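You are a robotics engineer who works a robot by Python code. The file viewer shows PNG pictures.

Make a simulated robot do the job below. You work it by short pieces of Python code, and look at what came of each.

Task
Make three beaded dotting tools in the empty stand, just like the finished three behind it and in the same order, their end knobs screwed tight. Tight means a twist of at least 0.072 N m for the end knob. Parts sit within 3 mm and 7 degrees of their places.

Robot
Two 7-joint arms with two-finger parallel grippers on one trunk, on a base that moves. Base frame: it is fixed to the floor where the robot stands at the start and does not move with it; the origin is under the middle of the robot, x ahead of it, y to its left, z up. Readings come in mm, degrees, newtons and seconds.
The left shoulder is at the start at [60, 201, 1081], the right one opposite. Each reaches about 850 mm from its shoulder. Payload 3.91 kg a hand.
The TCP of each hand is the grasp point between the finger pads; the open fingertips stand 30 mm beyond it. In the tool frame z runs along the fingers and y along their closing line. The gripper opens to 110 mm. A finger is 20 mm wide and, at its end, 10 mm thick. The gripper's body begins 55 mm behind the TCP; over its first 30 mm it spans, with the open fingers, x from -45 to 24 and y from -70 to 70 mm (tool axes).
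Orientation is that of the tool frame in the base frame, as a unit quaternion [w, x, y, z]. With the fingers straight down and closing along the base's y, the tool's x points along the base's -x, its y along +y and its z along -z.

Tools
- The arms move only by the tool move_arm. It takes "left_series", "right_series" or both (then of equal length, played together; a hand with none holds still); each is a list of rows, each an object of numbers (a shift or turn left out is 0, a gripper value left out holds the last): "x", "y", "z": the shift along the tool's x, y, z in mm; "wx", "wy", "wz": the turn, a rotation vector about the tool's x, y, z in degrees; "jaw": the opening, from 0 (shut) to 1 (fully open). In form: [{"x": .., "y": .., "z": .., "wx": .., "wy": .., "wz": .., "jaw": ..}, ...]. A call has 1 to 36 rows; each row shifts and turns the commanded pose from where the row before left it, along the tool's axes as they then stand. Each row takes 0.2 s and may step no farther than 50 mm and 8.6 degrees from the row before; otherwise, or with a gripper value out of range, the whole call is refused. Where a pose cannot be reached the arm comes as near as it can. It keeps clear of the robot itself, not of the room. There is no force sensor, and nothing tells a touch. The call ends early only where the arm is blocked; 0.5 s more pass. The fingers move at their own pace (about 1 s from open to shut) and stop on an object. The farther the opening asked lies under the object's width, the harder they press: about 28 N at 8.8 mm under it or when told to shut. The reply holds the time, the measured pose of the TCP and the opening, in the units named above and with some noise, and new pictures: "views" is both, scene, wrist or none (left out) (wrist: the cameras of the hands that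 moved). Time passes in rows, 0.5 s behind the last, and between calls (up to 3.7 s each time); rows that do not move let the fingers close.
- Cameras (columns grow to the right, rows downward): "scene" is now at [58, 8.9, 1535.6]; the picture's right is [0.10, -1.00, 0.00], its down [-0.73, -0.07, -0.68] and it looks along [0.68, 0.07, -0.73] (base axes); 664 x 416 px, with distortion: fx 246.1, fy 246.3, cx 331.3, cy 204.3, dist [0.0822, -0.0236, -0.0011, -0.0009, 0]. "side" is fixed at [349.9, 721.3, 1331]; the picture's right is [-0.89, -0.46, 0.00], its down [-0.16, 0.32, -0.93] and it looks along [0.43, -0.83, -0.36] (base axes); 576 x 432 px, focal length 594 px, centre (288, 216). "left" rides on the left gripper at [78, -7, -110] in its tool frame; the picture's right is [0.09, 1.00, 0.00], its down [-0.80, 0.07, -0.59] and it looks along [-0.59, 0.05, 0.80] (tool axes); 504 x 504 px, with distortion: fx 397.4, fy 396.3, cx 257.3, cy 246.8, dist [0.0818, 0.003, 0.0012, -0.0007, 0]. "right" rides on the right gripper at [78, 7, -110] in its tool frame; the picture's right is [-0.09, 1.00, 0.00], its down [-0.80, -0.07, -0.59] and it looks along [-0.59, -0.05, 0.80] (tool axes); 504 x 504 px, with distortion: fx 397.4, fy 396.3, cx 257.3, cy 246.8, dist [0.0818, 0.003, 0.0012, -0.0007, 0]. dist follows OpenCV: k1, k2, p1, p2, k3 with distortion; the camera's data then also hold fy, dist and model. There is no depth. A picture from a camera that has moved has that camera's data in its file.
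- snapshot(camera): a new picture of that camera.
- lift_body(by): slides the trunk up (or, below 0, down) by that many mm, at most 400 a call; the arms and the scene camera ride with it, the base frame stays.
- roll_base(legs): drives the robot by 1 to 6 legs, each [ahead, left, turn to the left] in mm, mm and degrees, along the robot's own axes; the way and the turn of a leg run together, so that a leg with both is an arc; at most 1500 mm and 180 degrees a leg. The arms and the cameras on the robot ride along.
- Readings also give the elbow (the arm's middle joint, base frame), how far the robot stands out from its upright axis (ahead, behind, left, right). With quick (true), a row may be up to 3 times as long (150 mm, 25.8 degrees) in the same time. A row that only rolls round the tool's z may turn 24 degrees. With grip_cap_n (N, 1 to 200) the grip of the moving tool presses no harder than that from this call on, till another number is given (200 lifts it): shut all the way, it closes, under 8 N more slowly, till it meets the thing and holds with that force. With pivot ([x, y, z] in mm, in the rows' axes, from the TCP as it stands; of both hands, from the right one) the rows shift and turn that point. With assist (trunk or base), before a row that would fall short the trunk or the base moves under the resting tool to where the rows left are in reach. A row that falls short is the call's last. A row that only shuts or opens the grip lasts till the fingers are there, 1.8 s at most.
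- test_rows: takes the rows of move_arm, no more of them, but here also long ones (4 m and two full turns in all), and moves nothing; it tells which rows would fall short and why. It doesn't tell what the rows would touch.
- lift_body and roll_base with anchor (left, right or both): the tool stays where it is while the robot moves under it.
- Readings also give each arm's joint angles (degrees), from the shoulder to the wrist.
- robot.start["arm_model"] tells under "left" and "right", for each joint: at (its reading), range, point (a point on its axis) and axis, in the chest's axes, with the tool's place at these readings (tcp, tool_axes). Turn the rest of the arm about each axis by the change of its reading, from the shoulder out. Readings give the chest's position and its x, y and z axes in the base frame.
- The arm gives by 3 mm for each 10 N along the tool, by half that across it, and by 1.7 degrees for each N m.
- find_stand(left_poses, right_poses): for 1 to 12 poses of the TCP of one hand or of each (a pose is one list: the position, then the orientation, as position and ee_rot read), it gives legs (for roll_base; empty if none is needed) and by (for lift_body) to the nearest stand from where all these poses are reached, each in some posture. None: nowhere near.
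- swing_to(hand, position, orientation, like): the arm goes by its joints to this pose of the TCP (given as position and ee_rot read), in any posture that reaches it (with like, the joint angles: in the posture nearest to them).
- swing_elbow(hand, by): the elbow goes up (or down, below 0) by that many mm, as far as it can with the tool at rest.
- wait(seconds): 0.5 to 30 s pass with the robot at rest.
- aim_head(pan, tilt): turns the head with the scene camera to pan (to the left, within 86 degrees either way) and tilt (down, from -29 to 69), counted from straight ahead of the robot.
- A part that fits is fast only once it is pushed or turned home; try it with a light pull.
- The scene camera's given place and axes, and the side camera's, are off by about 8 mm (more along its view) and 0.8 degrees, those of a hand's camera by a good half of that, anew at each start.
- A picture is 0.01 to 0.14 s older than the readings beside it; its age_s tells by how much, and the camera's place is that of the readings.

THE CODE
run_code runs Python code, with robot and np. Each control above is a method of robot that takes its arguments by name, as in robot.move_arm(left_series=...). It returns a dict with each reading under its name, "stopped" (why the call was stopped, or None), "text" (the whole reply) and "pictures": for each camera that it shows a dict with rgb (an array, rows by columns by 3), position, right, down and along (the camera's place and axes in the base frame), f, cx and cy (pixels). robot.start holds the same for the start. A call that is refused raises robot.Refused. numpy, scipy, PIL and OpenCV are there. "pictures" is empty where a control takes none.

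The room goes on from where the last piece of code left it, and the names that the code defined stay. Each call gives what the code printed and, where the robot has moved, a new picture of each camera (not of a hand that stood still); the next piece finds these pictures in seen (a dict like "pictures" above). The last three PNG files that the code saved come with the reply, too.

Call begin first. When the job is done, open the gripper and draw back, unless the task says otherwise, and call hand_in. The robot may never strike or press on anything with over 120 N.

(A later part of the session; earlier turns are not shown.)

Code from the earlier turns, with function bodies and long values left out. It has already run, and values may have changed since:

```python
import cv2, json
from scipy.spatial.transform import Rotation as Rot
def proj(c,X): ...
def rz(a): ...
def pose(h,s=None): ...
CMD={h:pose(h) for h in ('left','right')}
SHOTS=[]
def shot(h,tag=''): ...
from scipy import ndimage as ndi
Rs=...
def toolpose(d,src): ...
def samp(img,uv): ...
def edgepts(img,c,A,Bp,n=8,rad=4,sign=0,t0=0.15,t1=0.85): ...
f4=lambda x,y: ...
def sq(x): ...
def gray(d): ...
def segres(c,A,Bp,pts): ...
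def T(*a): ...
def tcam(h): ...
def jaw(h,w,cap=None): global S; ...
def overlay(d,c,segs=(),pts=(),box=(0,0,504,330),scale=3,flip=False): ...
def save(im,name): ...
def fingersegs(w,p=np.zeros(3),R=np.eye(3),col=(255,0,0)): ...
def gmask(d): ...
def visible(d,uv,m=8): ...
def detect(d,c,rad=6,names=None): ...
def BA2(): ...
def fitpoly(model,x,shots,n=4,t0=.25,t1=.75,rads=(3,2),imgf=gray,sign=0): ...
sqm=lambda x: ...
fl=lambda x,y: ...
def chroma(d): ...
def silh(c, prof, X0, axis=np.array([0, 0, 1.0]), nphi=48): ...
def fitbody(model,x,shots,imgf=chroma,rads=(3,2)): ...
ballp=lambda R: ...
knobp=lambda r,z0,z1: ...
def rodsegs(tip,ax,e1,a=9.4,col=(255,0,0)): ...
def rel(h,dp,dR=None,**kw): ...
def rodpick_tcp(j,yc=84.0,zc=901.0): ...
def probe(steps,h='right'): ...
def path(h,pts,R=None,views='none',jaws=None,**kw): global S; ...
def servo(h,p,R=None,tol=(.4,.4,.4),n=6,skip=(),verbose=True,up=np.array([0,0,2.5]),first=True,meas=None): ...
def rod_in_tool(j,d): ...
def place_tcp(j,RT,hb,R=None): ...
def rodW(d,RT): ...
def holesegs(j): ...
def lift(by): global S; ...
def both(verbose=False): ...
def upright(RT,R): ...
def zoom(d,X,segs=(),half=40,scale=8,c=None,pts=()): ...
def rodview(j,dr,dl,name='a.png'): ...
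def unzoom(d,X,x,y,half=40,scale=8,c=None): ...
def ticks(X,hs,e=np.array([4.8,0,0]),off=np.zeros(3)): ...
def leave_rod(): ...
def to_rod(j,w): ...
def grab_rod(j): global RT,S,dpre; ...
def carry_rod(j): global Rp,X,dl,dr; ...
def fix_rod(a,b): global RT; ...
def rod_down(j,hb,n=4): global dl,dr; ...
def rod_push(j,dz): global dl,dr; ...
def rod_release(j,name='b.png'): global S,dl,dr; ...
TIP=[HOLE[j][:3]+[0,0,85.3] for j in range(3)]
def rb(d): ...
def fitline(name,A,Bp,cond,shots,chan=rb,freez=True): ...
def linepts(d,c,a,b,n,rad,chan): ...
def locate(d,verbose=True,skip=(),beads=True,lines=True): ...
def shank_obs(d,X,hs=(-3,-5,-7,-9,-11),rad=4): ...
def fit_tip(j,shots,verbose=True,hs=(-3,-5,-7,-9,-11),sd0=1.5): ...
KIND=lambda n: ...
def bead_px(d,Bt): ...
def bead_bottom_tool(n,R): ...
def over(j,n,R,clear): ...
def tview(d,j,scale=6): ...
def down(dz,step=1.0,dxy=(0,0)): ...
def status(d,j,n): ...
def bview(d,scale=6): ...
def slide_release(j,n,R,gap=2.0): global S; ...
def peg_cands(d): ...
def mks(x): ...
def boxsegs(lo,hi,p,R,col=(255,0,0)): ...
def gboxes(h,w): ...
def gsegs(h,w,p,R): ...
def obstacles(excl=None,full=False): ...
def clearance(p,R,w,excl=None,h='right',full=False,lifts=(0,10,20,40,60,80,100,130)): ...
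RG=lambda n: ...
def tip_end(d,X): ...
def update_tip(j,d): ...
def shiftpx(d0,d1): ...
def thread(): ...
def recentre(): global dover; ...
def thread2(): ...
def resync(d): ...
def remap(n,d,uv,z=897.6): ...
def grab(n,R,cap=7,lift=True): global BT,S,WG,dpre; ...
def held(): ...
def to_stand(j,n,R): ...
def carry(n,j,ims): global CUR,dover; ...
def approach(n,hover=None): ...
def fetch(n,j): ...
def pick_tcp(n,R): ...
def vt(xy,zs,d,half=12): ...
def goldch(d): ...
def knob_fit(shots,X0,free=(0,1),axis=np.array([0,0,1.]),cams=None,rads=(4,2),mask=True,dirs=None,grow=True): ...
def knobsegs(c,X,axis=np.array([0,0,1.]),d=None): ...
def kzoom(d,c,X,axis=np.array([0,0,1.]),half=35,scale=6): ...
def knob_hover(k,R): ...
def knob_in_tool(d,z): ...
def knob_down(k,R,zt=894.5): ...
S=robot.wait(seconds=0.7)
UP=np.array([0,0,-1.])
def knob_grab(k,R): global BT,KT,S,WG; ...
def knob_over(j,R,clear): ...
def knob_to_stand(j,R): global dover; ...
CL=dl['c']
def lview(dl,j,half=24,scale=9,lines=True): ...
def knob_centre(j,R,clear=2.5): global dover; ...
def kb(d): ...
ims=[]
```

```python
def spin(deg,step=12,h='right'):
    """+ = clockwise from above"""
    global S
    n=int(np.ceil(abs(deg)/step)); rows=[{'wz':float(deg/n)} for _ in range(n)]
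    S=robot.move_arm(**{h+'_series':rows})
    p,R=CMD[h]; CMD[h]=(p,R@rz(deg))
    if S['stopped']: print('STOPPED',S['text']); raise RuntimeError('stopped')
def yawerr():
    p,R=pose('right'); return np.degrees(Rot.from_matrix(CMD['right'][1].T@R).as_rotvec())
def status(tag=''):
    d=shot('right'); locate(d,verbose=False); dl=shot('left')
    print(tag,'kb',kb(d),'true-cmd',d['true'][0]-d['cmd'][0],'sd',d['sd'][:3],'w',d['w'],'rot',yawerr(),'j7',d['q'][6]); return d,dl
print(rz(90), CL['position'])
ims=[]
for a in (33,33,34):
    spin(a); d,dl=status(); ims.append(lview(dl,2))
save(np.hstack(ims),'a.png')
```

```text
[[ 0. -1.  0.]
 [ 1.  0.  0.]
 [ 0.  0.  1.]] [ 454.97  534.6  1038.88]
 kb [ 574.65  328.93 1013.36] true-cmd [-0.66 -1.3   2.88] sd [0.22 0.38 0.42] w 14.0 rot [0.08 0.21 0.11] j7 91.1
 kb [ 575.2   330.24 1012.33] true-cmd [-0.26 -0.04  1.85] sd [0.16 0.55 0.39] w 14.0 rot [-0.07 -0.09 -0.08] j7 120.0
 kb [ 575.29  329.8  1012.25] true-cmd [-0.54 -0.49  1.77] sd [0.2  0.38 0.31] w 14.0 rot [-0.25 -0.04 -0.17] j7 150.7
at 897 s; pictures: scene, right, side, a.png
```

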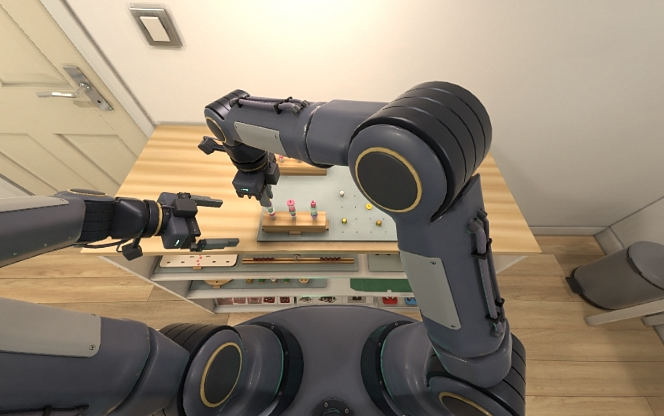

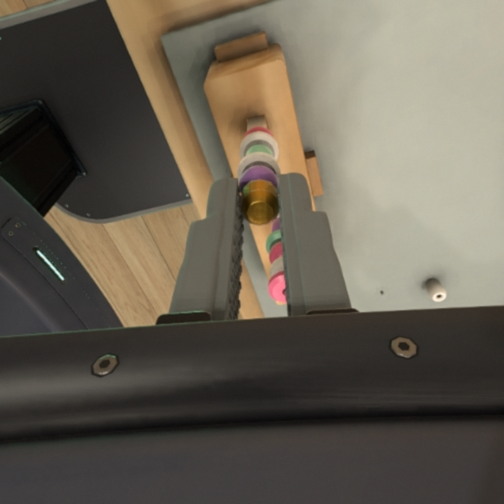

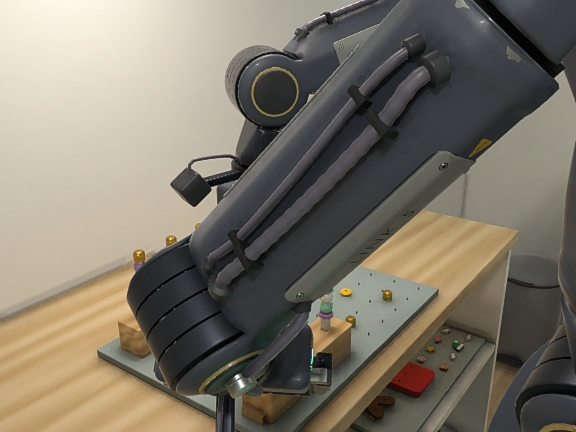

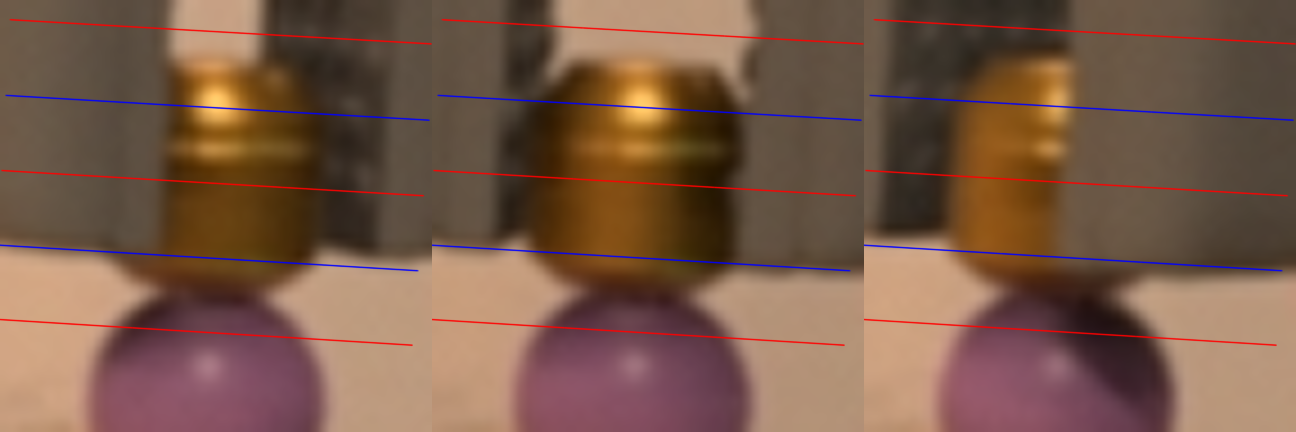

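```python
Ls=[s for s in SHOTS if s['h']=='left'][-7:]
def prof(dl,j,u,zs,wid=0.8,ch=None):
    xy=TIP[j][:2]; v=np.r_[xy-CL['position'][:2],0]; v/=np.linalg.norm(v); e=np.cross(v,[0,0,1.])
    im=dl['rgb'].astype(float); im=im.mean(2) if ch is None else im@np.array(ch)
    out=0
    for uu in np.linspace(u-wid,u+wid,7):
        out=out+samp(im,proj(CL,[np.r_[xy,z]+e*uu for z in zs]))
    return out/7
import matplotlib; matplotlib.use('Agg')
import matplotlib.pyplot as plt
zs=np.arange(1000,1033,.1); fig,ax=plt.subplots(2,1,figsize=(12,8))
for s in Ls:
    ax[0].plot(zs,prof(s,2,0,zs),label=str(s['i'])); ax[1].plot(zs,prof(s,2,5,zs),label=str(s['i']))
ax[0].legend(); ax[0].grid(); ax[1].grid(); plt.tight_layout(); plt.savefig('a.png',dpi=90); plt.close()
Rs=[s for s in SHOTS if s['h']=='right'][-5:]
save(np.hstack([kzoom(x,tcam('right'),KT,UP,half=30,scale=5) for x in Rs]),'b.png')
```

```text
Traceback (most recent call last):
  File "code90", line 9, in <module>
    import matplotlib; matplotlib.use('Agg')
    ^^^^^^^^^^^^^^^^^
ModuleNotFoundError: No module named 'matplotlib'
at 897 s; pictures: none, as the robot has not moved
```

```python
def plot(xs,ys,W=1200,H=350,labels=None):
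    im=np.full((H,W,3),255,np.uint8); lo=min(np.min(y) for y in ys); hi=max(np.max(y) for y in ys)
    cols=[(255,0,0),(0,160,0),(0,0,255),(200,120,0),(160,0,160),(0,160,160),(0,0,0),(120,120,120)]
    X=lambda x:(x-xs[0])/(xs[-1]-xs[0])*(W-1)
    for t in range(int(np.ceil(xs[0])),int(xs[-1])+1):
        cv2.line(im,(int(X(t)),0),(int(X(t)),H),(225,225,225) if t%5 else (150,150,150),1)
        if t%5==0: cv2.putText(im,str(t),(int(X(t))+2,H-4),0,.4,(0,0,0))
    for k,y in enumerate(ys):
        P=np.c_[X(xs),(H-15)-(y-lo)/(hi-lo)*(H-25)]
        cv2.polylines(im,[np.round(P*16).astype(np.int32)],False,cols[k%8],1,cv2.LINE_AA,4)
        if labels: cv2.putText(im,str(labels[k]),(5+50*k,14),0,.5,cols[k%8])
    return im
zs=np.arange(1000,1033,.1)
save(np.vstack([plot(zs,[prof(s,2,u,zs) for s in Ls],labels=[s['i'] for s in Ls]) for u in (0,5)]),'a.png')
Rs=[s for s in SHOTS if s['h']=='right'][-5:]
save(np.hstack([kzoom(x,tcam('right'),KT,UP,half=30,scale=5) for x in Rs]),'b.png')
```

```text
at 897 s; pictures: a.png, b.png
```

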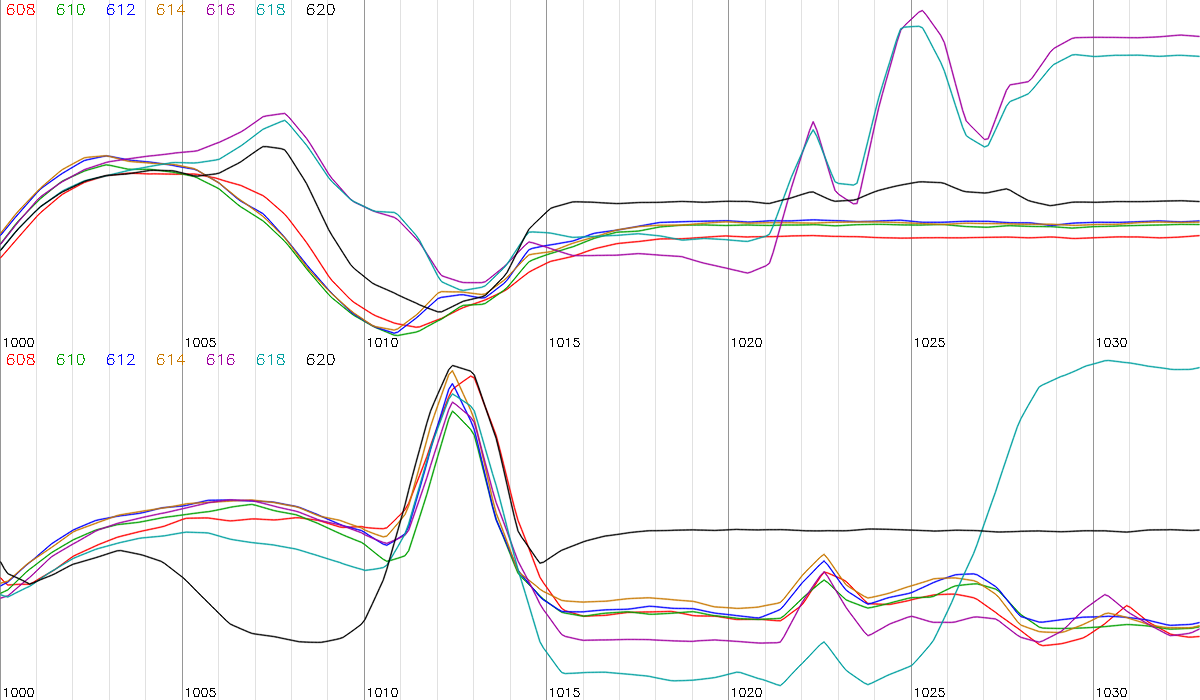

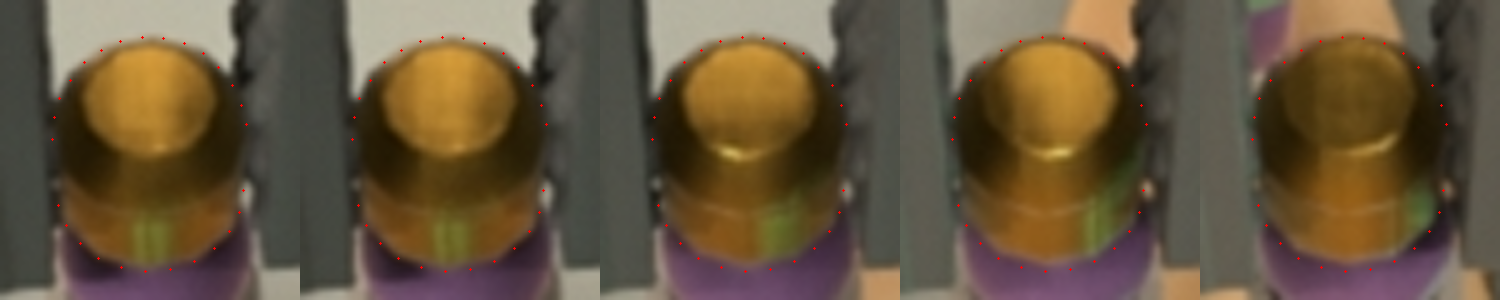

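```python
rel('right',[0,0,1.6]); d,dl=status('eased')
jaw('right',22); d1,dl1=status('open')
spin(-37,24); d2,dl2=status('at 63')
spin(-63,24); d3,dl3=status('at 0')
save(np.hstack([lview(x,2) for x in (dl1,dl2,dl3)]),'a.png')
save(np.hstack([kzoom(x,tcam('right'),KT,UP,half=35,scale=5) for x in (d,d1,d2,d3)]),'b.png')
for x in (d1,d2,d3): print(knob_in_tool(x,KT[2]))
```

```text
eased kb [ 575.28  329.7  1012.18] true-cmd [-0.54 -0.57  0.1 ] sd [0.2  0.38 0.31] w 14.0 rot [-0.25 -0.04 -0.17] j7 150.7
open kb [ 575.39  329.96 1012.51] true-cmd [-0.39 -0.25  0.43] sd [0.21 0.37 0.31] w 22.1 rot [-0.12 -0.23 -0.17] j7 150.7
at 63 kb [ 575.54  329.36 1012.76] true-cmd [-0.05 -0.84  0.68] sd [0.17 0.55 0.39] w 22.1 rot [-0.18 -0.44 -0.18] j7 117.9
at 0 kb [ 574.06  329.39 1013.42] true-cmd [-1.29 -0.67  1.34] sd [0.18 0.19 0.25] w 22.1 rot [ 0.    0.   -0.16] j7 61.4
(array([-1.43, -0.73, 32.23]), np.float64(-0.6539460818274351), np.float64(0.24574687937828799), 19)
(array([ 0.14, -1.04, 32.23]), np.float64(-0.9541206172198808), np.float64(0.14647453900911955), 20)
(array([-0.18, -0.48, 32.23]), np.float64(-0.8575551140403209), np.float64(0.2140178900956471), 20)
at 899 s; pictures: scene, right, side, a.png, b.png
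```

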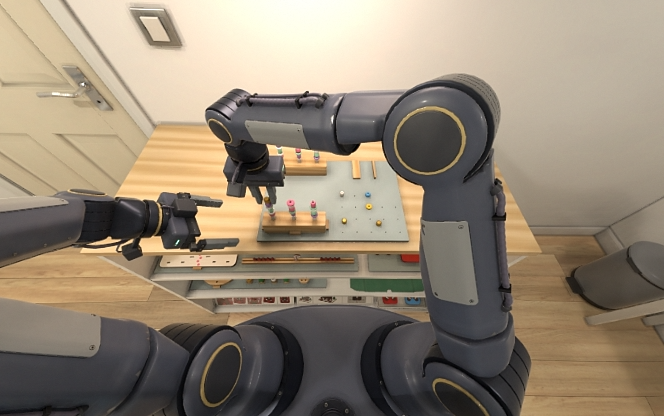

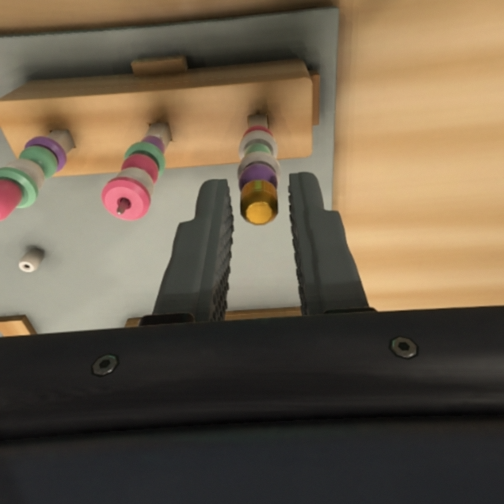

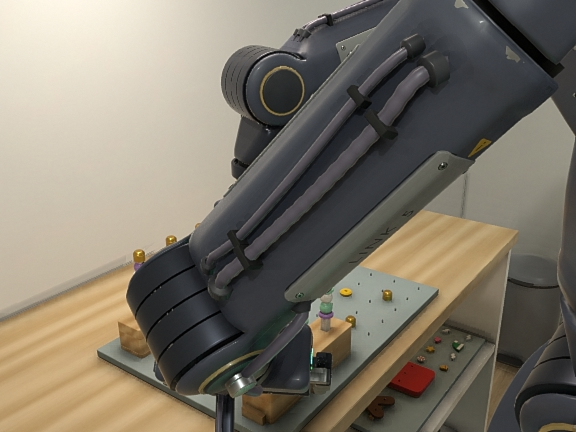

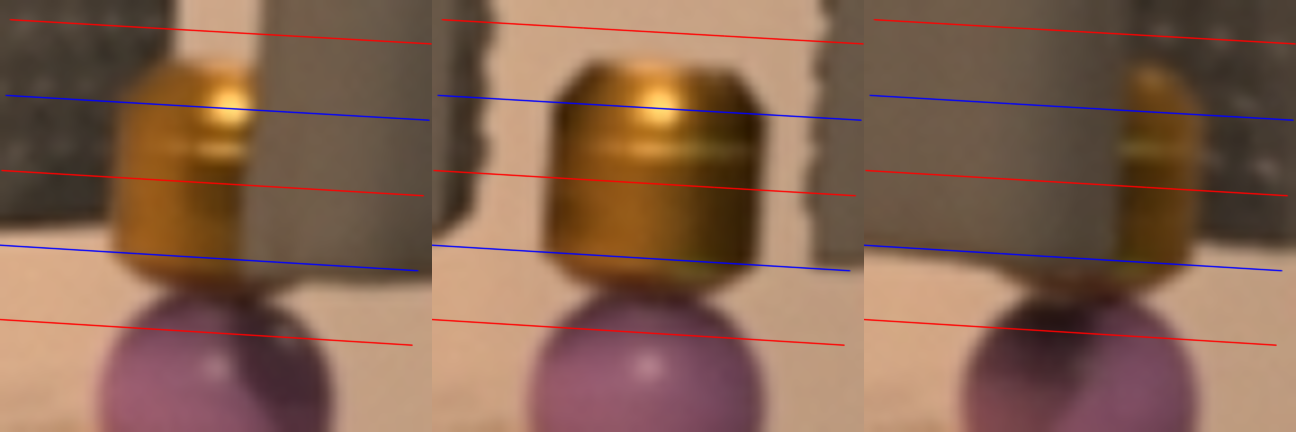

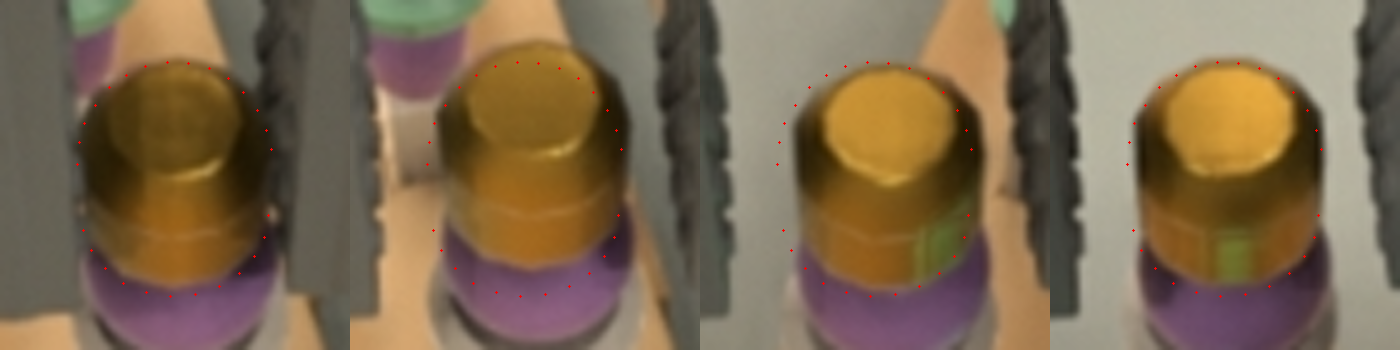

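```python
ANG=0.
def spinto(a,step=24):
    global ANG
    if abs(a-ANG)>1e-6: spin(a-ANG,step); ANG=a
def ktop(dl,j,u=0):
    zs=np.arange(1024.5,1032,.05); b=prof(dl,j,u,zs,wid=2,ch=(-.45,0,1))
    g=ndi.gaussian_filter1d(b,6,order=1); k=g.argmax(); w=np.clip(g-0.3*g[k],0,None)*(abs(zs-zs[k])<1.5)
    z2=np.arange(1019,1024,.05); r=prof(dl,j,u,z2,wid=3); r=r-ndi.gaussian_filter1d(r,25); k2=r[10:-10].argmax()+10; w2=np.clip(r,0,None)*(abs(z2-z2[k2])<1)
    return np.round([(w*zs).sum()/w.sum(),(w2*z2).sum()/w2.sum()],2)
print(ktop(dl2,2), [ktop(s,2) for s in Ls[-3:-1]])
spinto(-200); d4,dl4=status('at -200')
print(knob_in_tool(d4,KT[2]))
save(np.hstack([lview(dl4,2),kzoom(d4,tcam('right'),KT,UP,half=36,scale=6)]),'a.png')
```

```text
[1027.75 1022.27] [array([1027.9 , 1022.26]), array([1027.83, 1022.24])]
at -200 kb [ 574.92  329.7  1014.54] true-cmd [-1.05 -0.38  2.46] sd [0.26 0.19 0.24] w 22.1 rot [-0.22 -0.14 -0.35] j7 -121.3
(array([-1.09, -0.  , 32.23]), np.float64(-0.8612691094703588), np.float64(0.12069112834240059), 20)
at 902 s; pictures: scene, right, side, a.png
```

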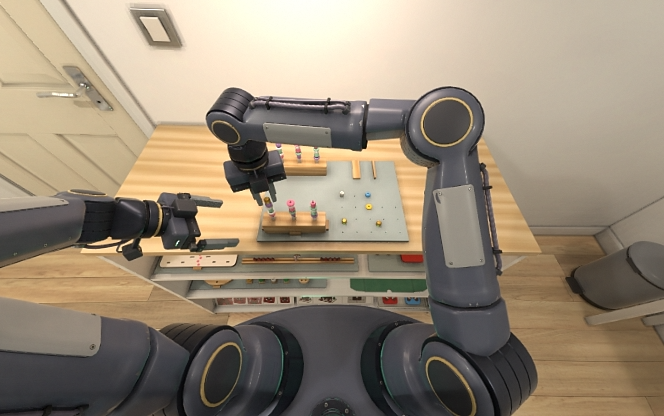

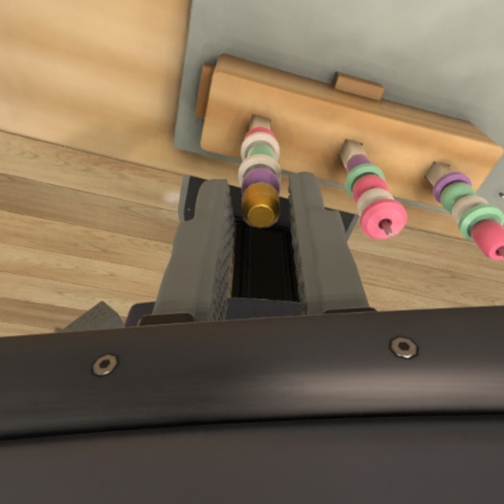

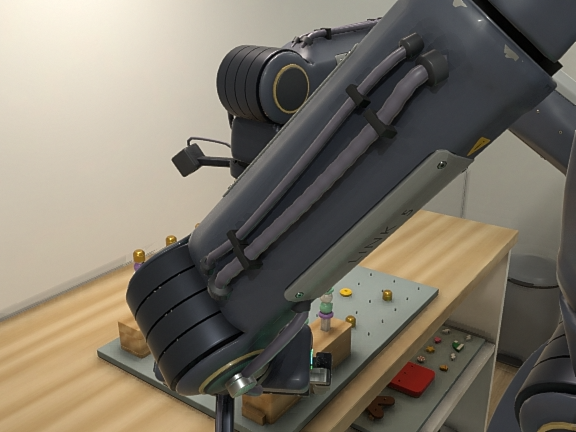

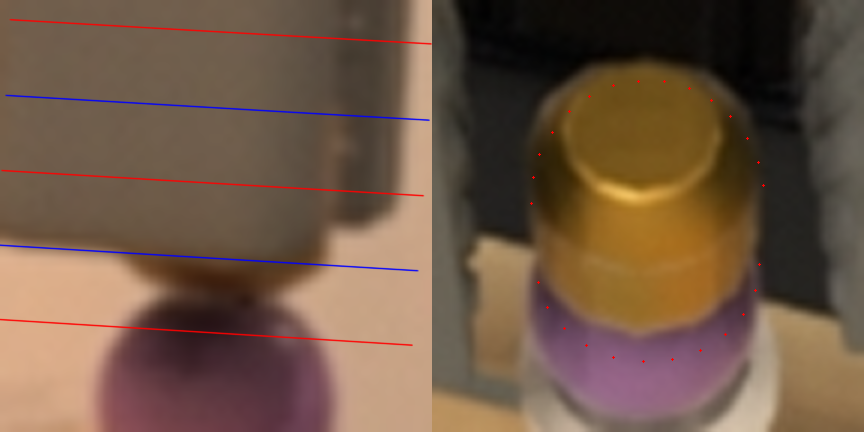

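```python
jaw('right',0,cap=9); S=robot.wait(seconds=0.5); rel('right',[0,0,-1.4]); d,dl=status('gripped')
ims=[];ks=[]
for a in (-117,-30,63,100):
    spinto(a,12); d,dl=status(str(a)); ks.append(kzoom(d,tcam('right'),KT,UP,half=35,scale=5))
    if a in(-117,63): print(ktop(dl,2)); ims.append(lview(dl,2))
rel('right',[0,0,1.4]); jaw('right',22); spinto(63); d,dl=status('open'); print(ktop(dl,2)); ims.append(lview(dl,2))
save(np.hstack(ims),'a.png'); save(np.hstack(ks),'b.png')
```

```text
gripped kb [ 573.87  329.55 1014.13] true-cmd [-2.07 -0.44  3.45] sd [0.24 0.18 0.24] w 14.6 rot [-0.22 -0.14  0.22] j7 -120.9
-117 kb [ 575.59  329.18 1012.57] true-cmd [-0.27 -0.47  1.89] sd [0.23 0.28 0.49] w 14.6 rot [-0.07 -0.09 -0.18] j7 -44.5
[1027.56 1021.94]
-30 kb [ 574.67  329.2  1013.28] true-cmd [-0.77 -0.56  2.61] sd [0.25 0.24 0.49] w 14.5 rot [ 0.25 -0.07  0.27] j7 35.0
63 kb [ 575.53  329.28 1012.02] true-cmd [ 0.17 -0.93  1.34] sd [0.16 0.55 0.4 ] w 14.5 rot [ 0.35 -0.11  0.14] j7 117.6
[1027.42 1022.17]
100 kb [ 574.86  329.91 1012.03] true-cmd [-0.87 -0.27  1.35] sd [0.21 0.39 0.32] w 14.5 rot [-0.03 -0.16  0.18] j7 151.0
open kb [ 574.9   328.65 1012.8 ] true-cmd [-0.63 -1.47  0.73] sd [0.17 0.55 0.39] w 22.2 rot [ 0.01 -0.57 -0.27] j7 117.9
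[1027.37 1021.9 ]
at 913 s; pictures: scene, right, side, a.png, b.png
```

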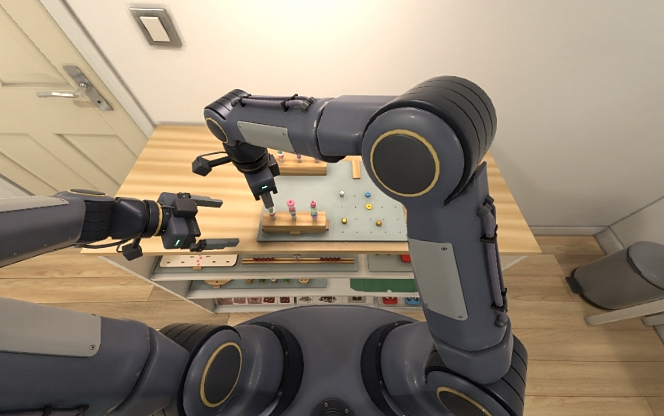

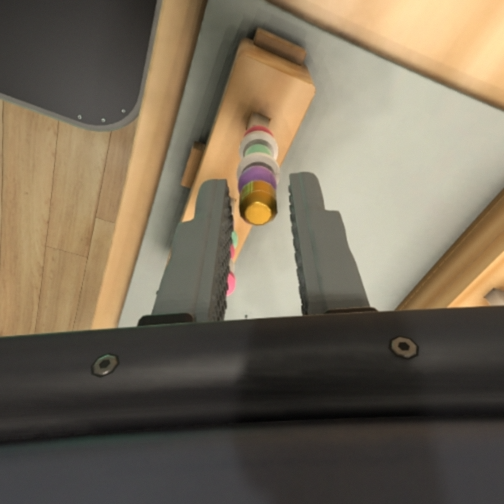

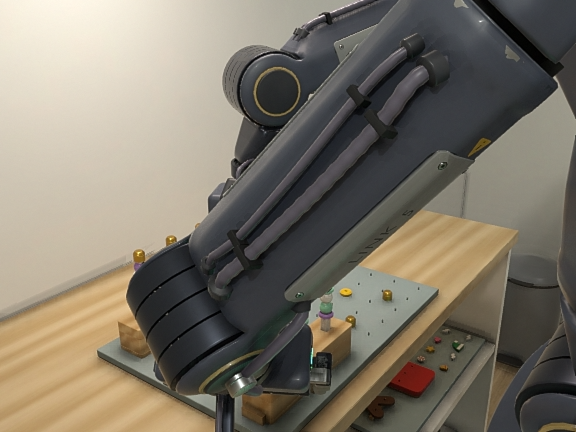

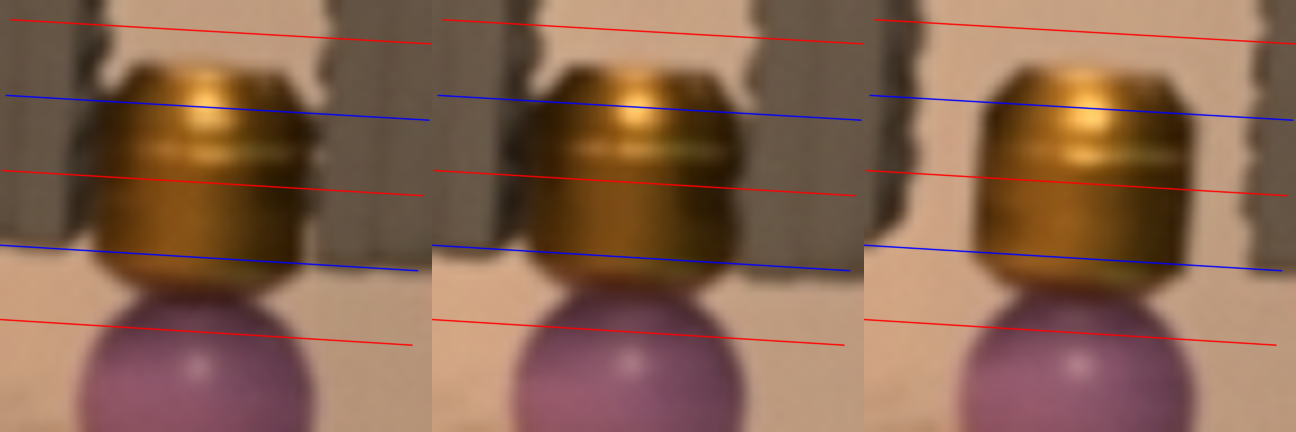

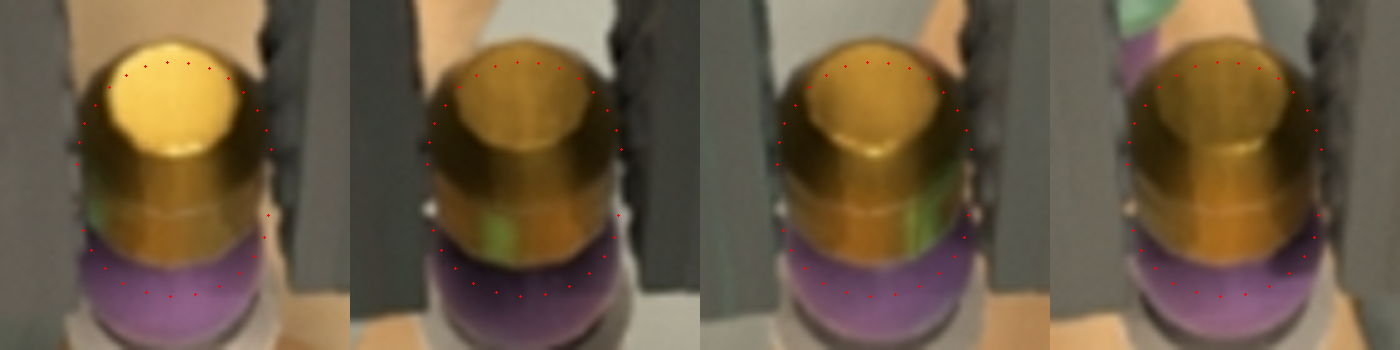

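```python
def stroke(j,cap=12,a0=-200,a1=100,n=8,press=1.2,view=63,step=10):
    global S
    spinto(a0); jaw('right',0,cap=cap); S=robot.wait(seconds=0.5); rel('right',[0,0,-press]); ks=[]; ws=[]; ds=[]
    for a in np.linspace(a0,a1,n+1):
        spinto(a,step); d=shot('right'); ds.append(d); ws.append(d['w']); ks.append(kzoom(d,tcam('right'),KT,UP,half=28,scale=5))
    print('widths',ws)
    rel('right',[0,0,press]); jaw('right',22); spinto(view); d,dl=status('open'); print('top',ktop(dl,j))
    while len(ks)%5: ks.append(ks[0]*0)
    save(np.vstack([np.hstack(ks[i:i+5]) for i in range(0,len(ks),5)]),'b.png'); save(lview(dl,j),'a.png')
    return ds
ds=stroke(2,n=8)
```

```text
widths [14.4, 14.4, 14.4, 14.4, 14.4, 14.4, 14.4, 14.4, 14.4]
open kb [ 574.52  329.66 1013.16] true-cmd [-0.93 -0.67  1.08] sd [0.17 0.55 0.4 ] w 23.3 rot [0.   0.   0.14] j7 118.0
top [1026.91 1021.38]
at 930 s; pictures: scene, side, b.png, a.png
```

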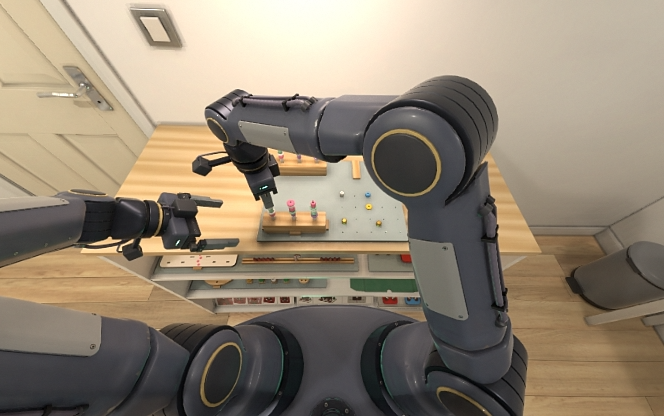

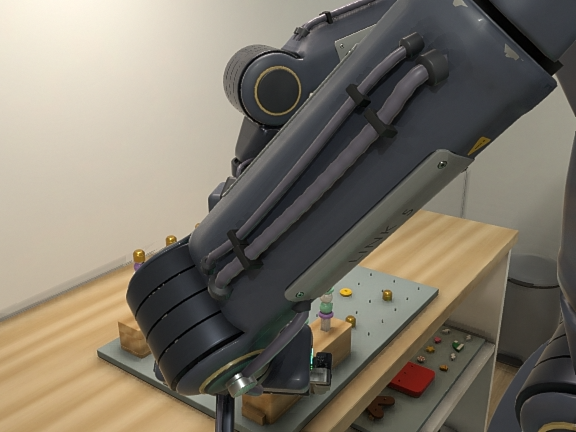

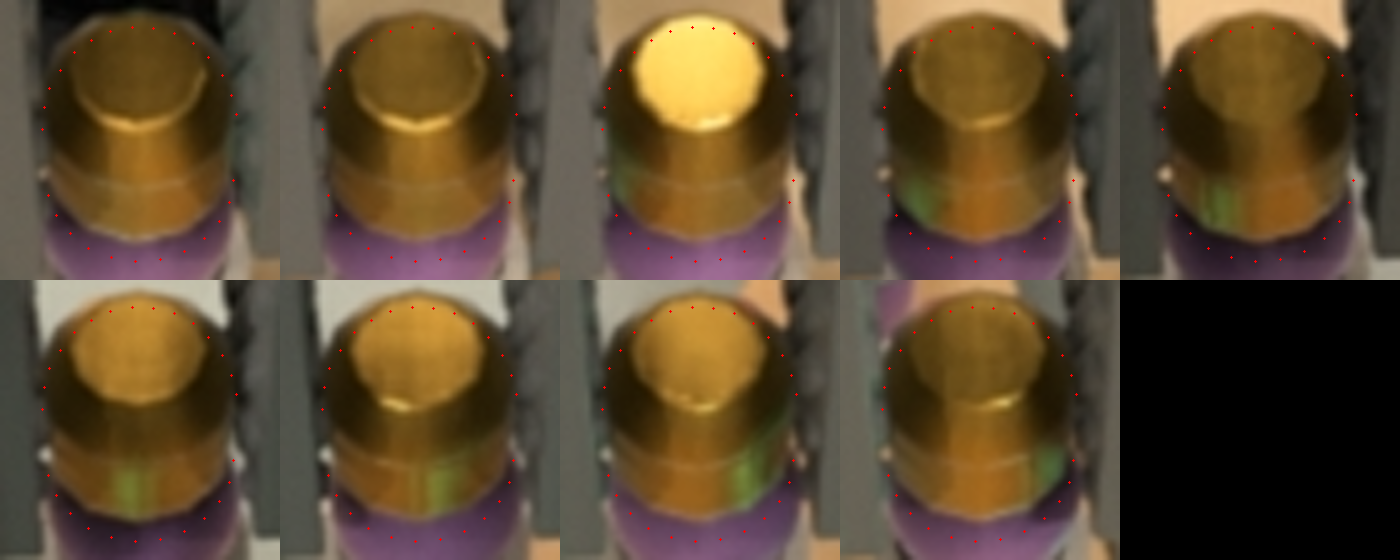

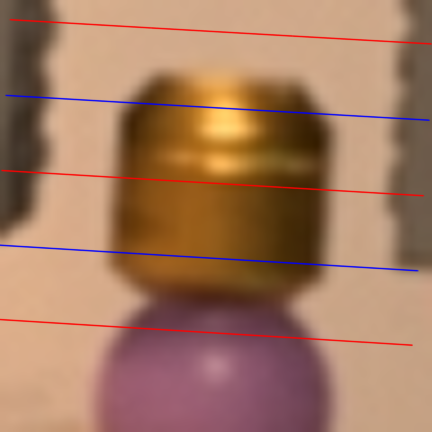

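```python
ds=stroke(2,n=14,press=1.0)
```

```text
widths [14.2, 14.2, 14.2, 14.2, 14.2, 14.2, 14.2, 14.2, 14.2, 14.2, 14.2, 14.2, 14.2, 14.2, 14.2]
open kb [ 574.92  328.92 1011.73] true-cmd [-0.58 -1.46 -0.34] sd [0.17 0.55 0.4 ] w 22.1 rot [-0.02  0.16 -0.02] j7 117.9
top [1026.55 1021.05]
at 951 s; pictures: scene, side, b.png, a.png
```

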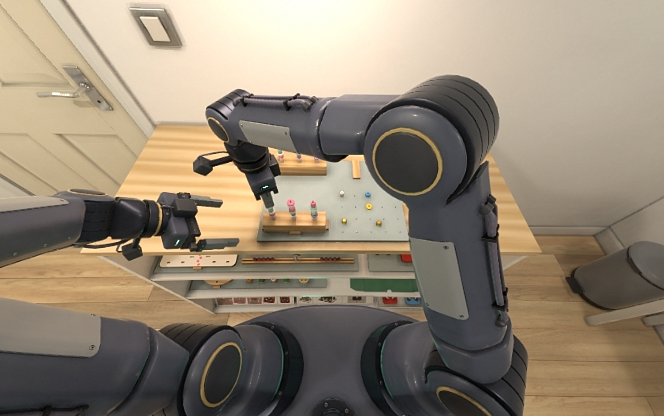

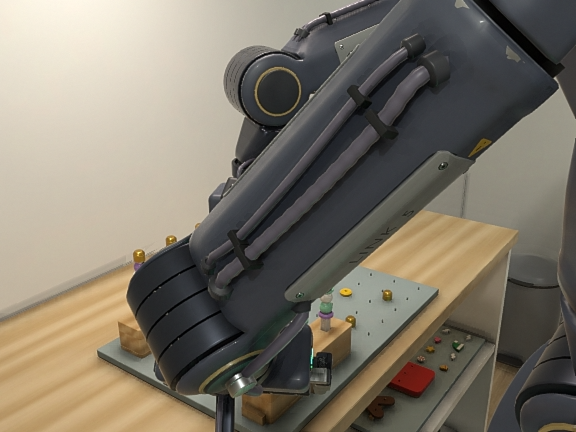

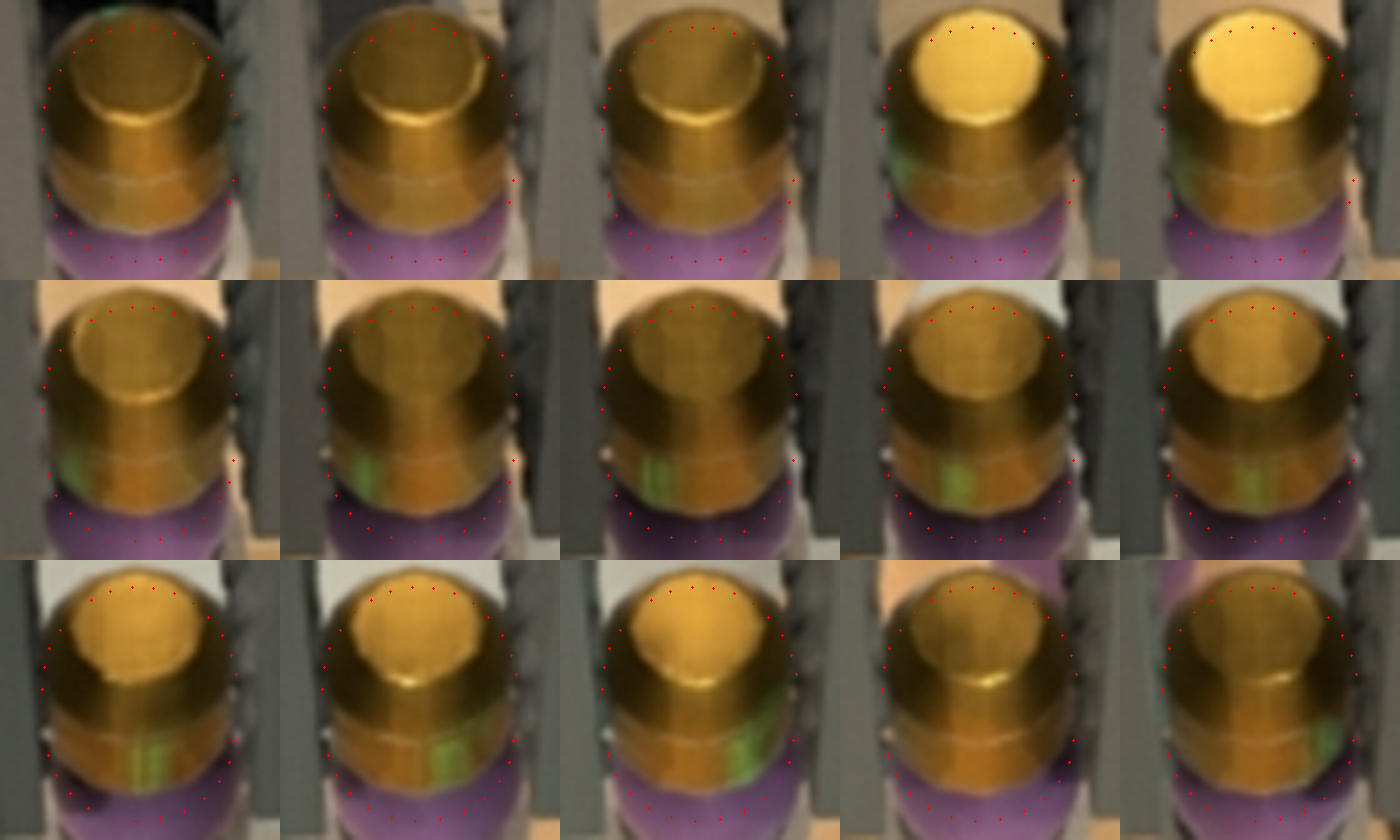

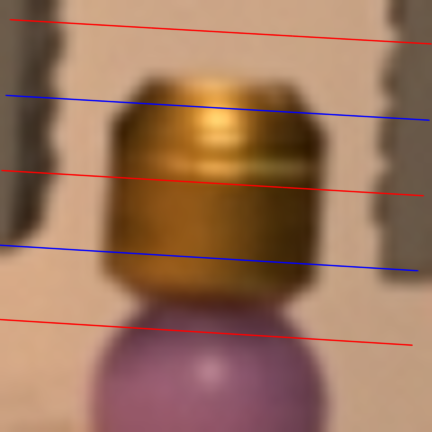

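```python
rel('right',[0,0,0.8])
ds=stroke(2,n=14,press=1.0)
```

```text
widths [14.7, 14.7, 14.7, 14.7, 14.7, 14.7, 14.7, 14.7, 14.7, 14.7, 14.7, 14.7, 14.7, 14.7, 14.7]
open kb [ 575.64  328.82 1012.69] true-cmd [ 0.14 -1.4  -0.19] sd [0.17 0.55 0.4 ] w 23.3 rot [-0.04 -0.25 -0.27] j7 117.6
top [1026.11 1020.56]
at 971 s; pictures: scene, side, b.png, a.png
```

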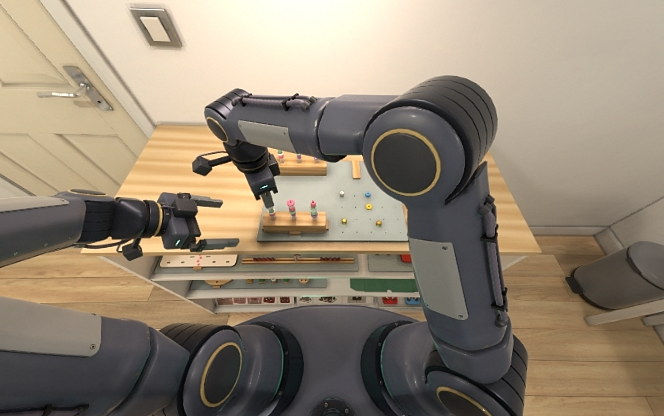

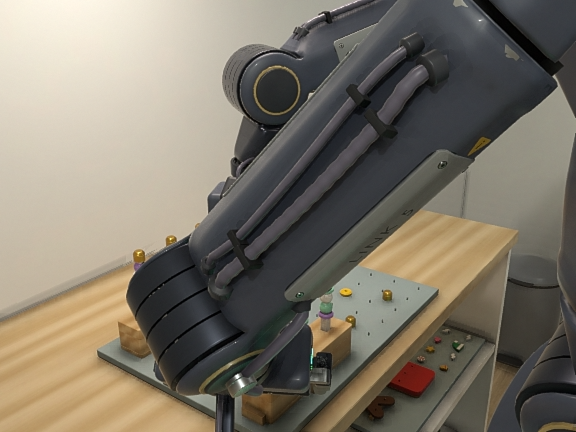

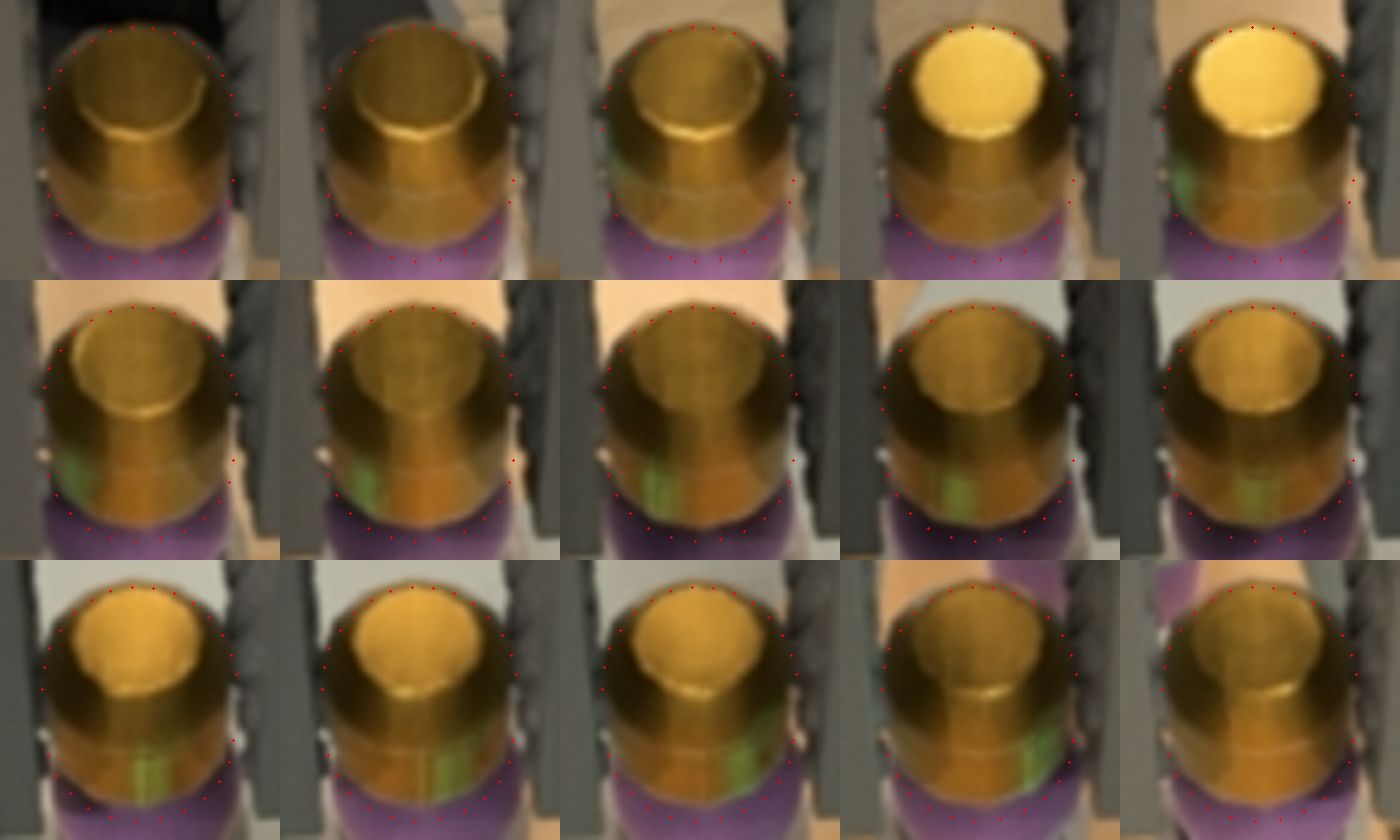

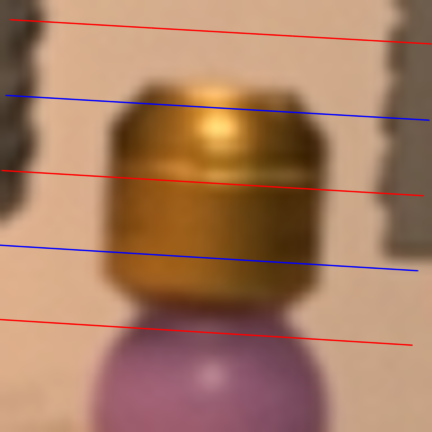

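```python
ds=stroke(2,n=14,press=1.0)
LL=[s for s in SHOTS if s['h']=='left']
save(np.hstack([zoom(x,np.r_[TIP[2][:2],978],half=100,scale=4,c=CL)[:,250:550] for x in (dl2,LL[-4],LL[-2],LL[-1])]),'c.png')
```

```text
widths [14.1, 14.0, 14.0, 14.1, 14.1, 14.1, 14.0, 14.0, 14.0, 14.0, 14.1, 14.1, 14.4, 14.3, 14.3]
open kb [ 574.89  329.15 1012.72] true-cmd [-0.55 -1.06 -0.15] sd [0.18 0.55 0.44] w 22.1 rot [ 0.12 -0.23 -0.27] j7 117.7
top [1025.88 1020.39]
at 994 s; pictures: scene, side, b.png, a.png, c.png
```

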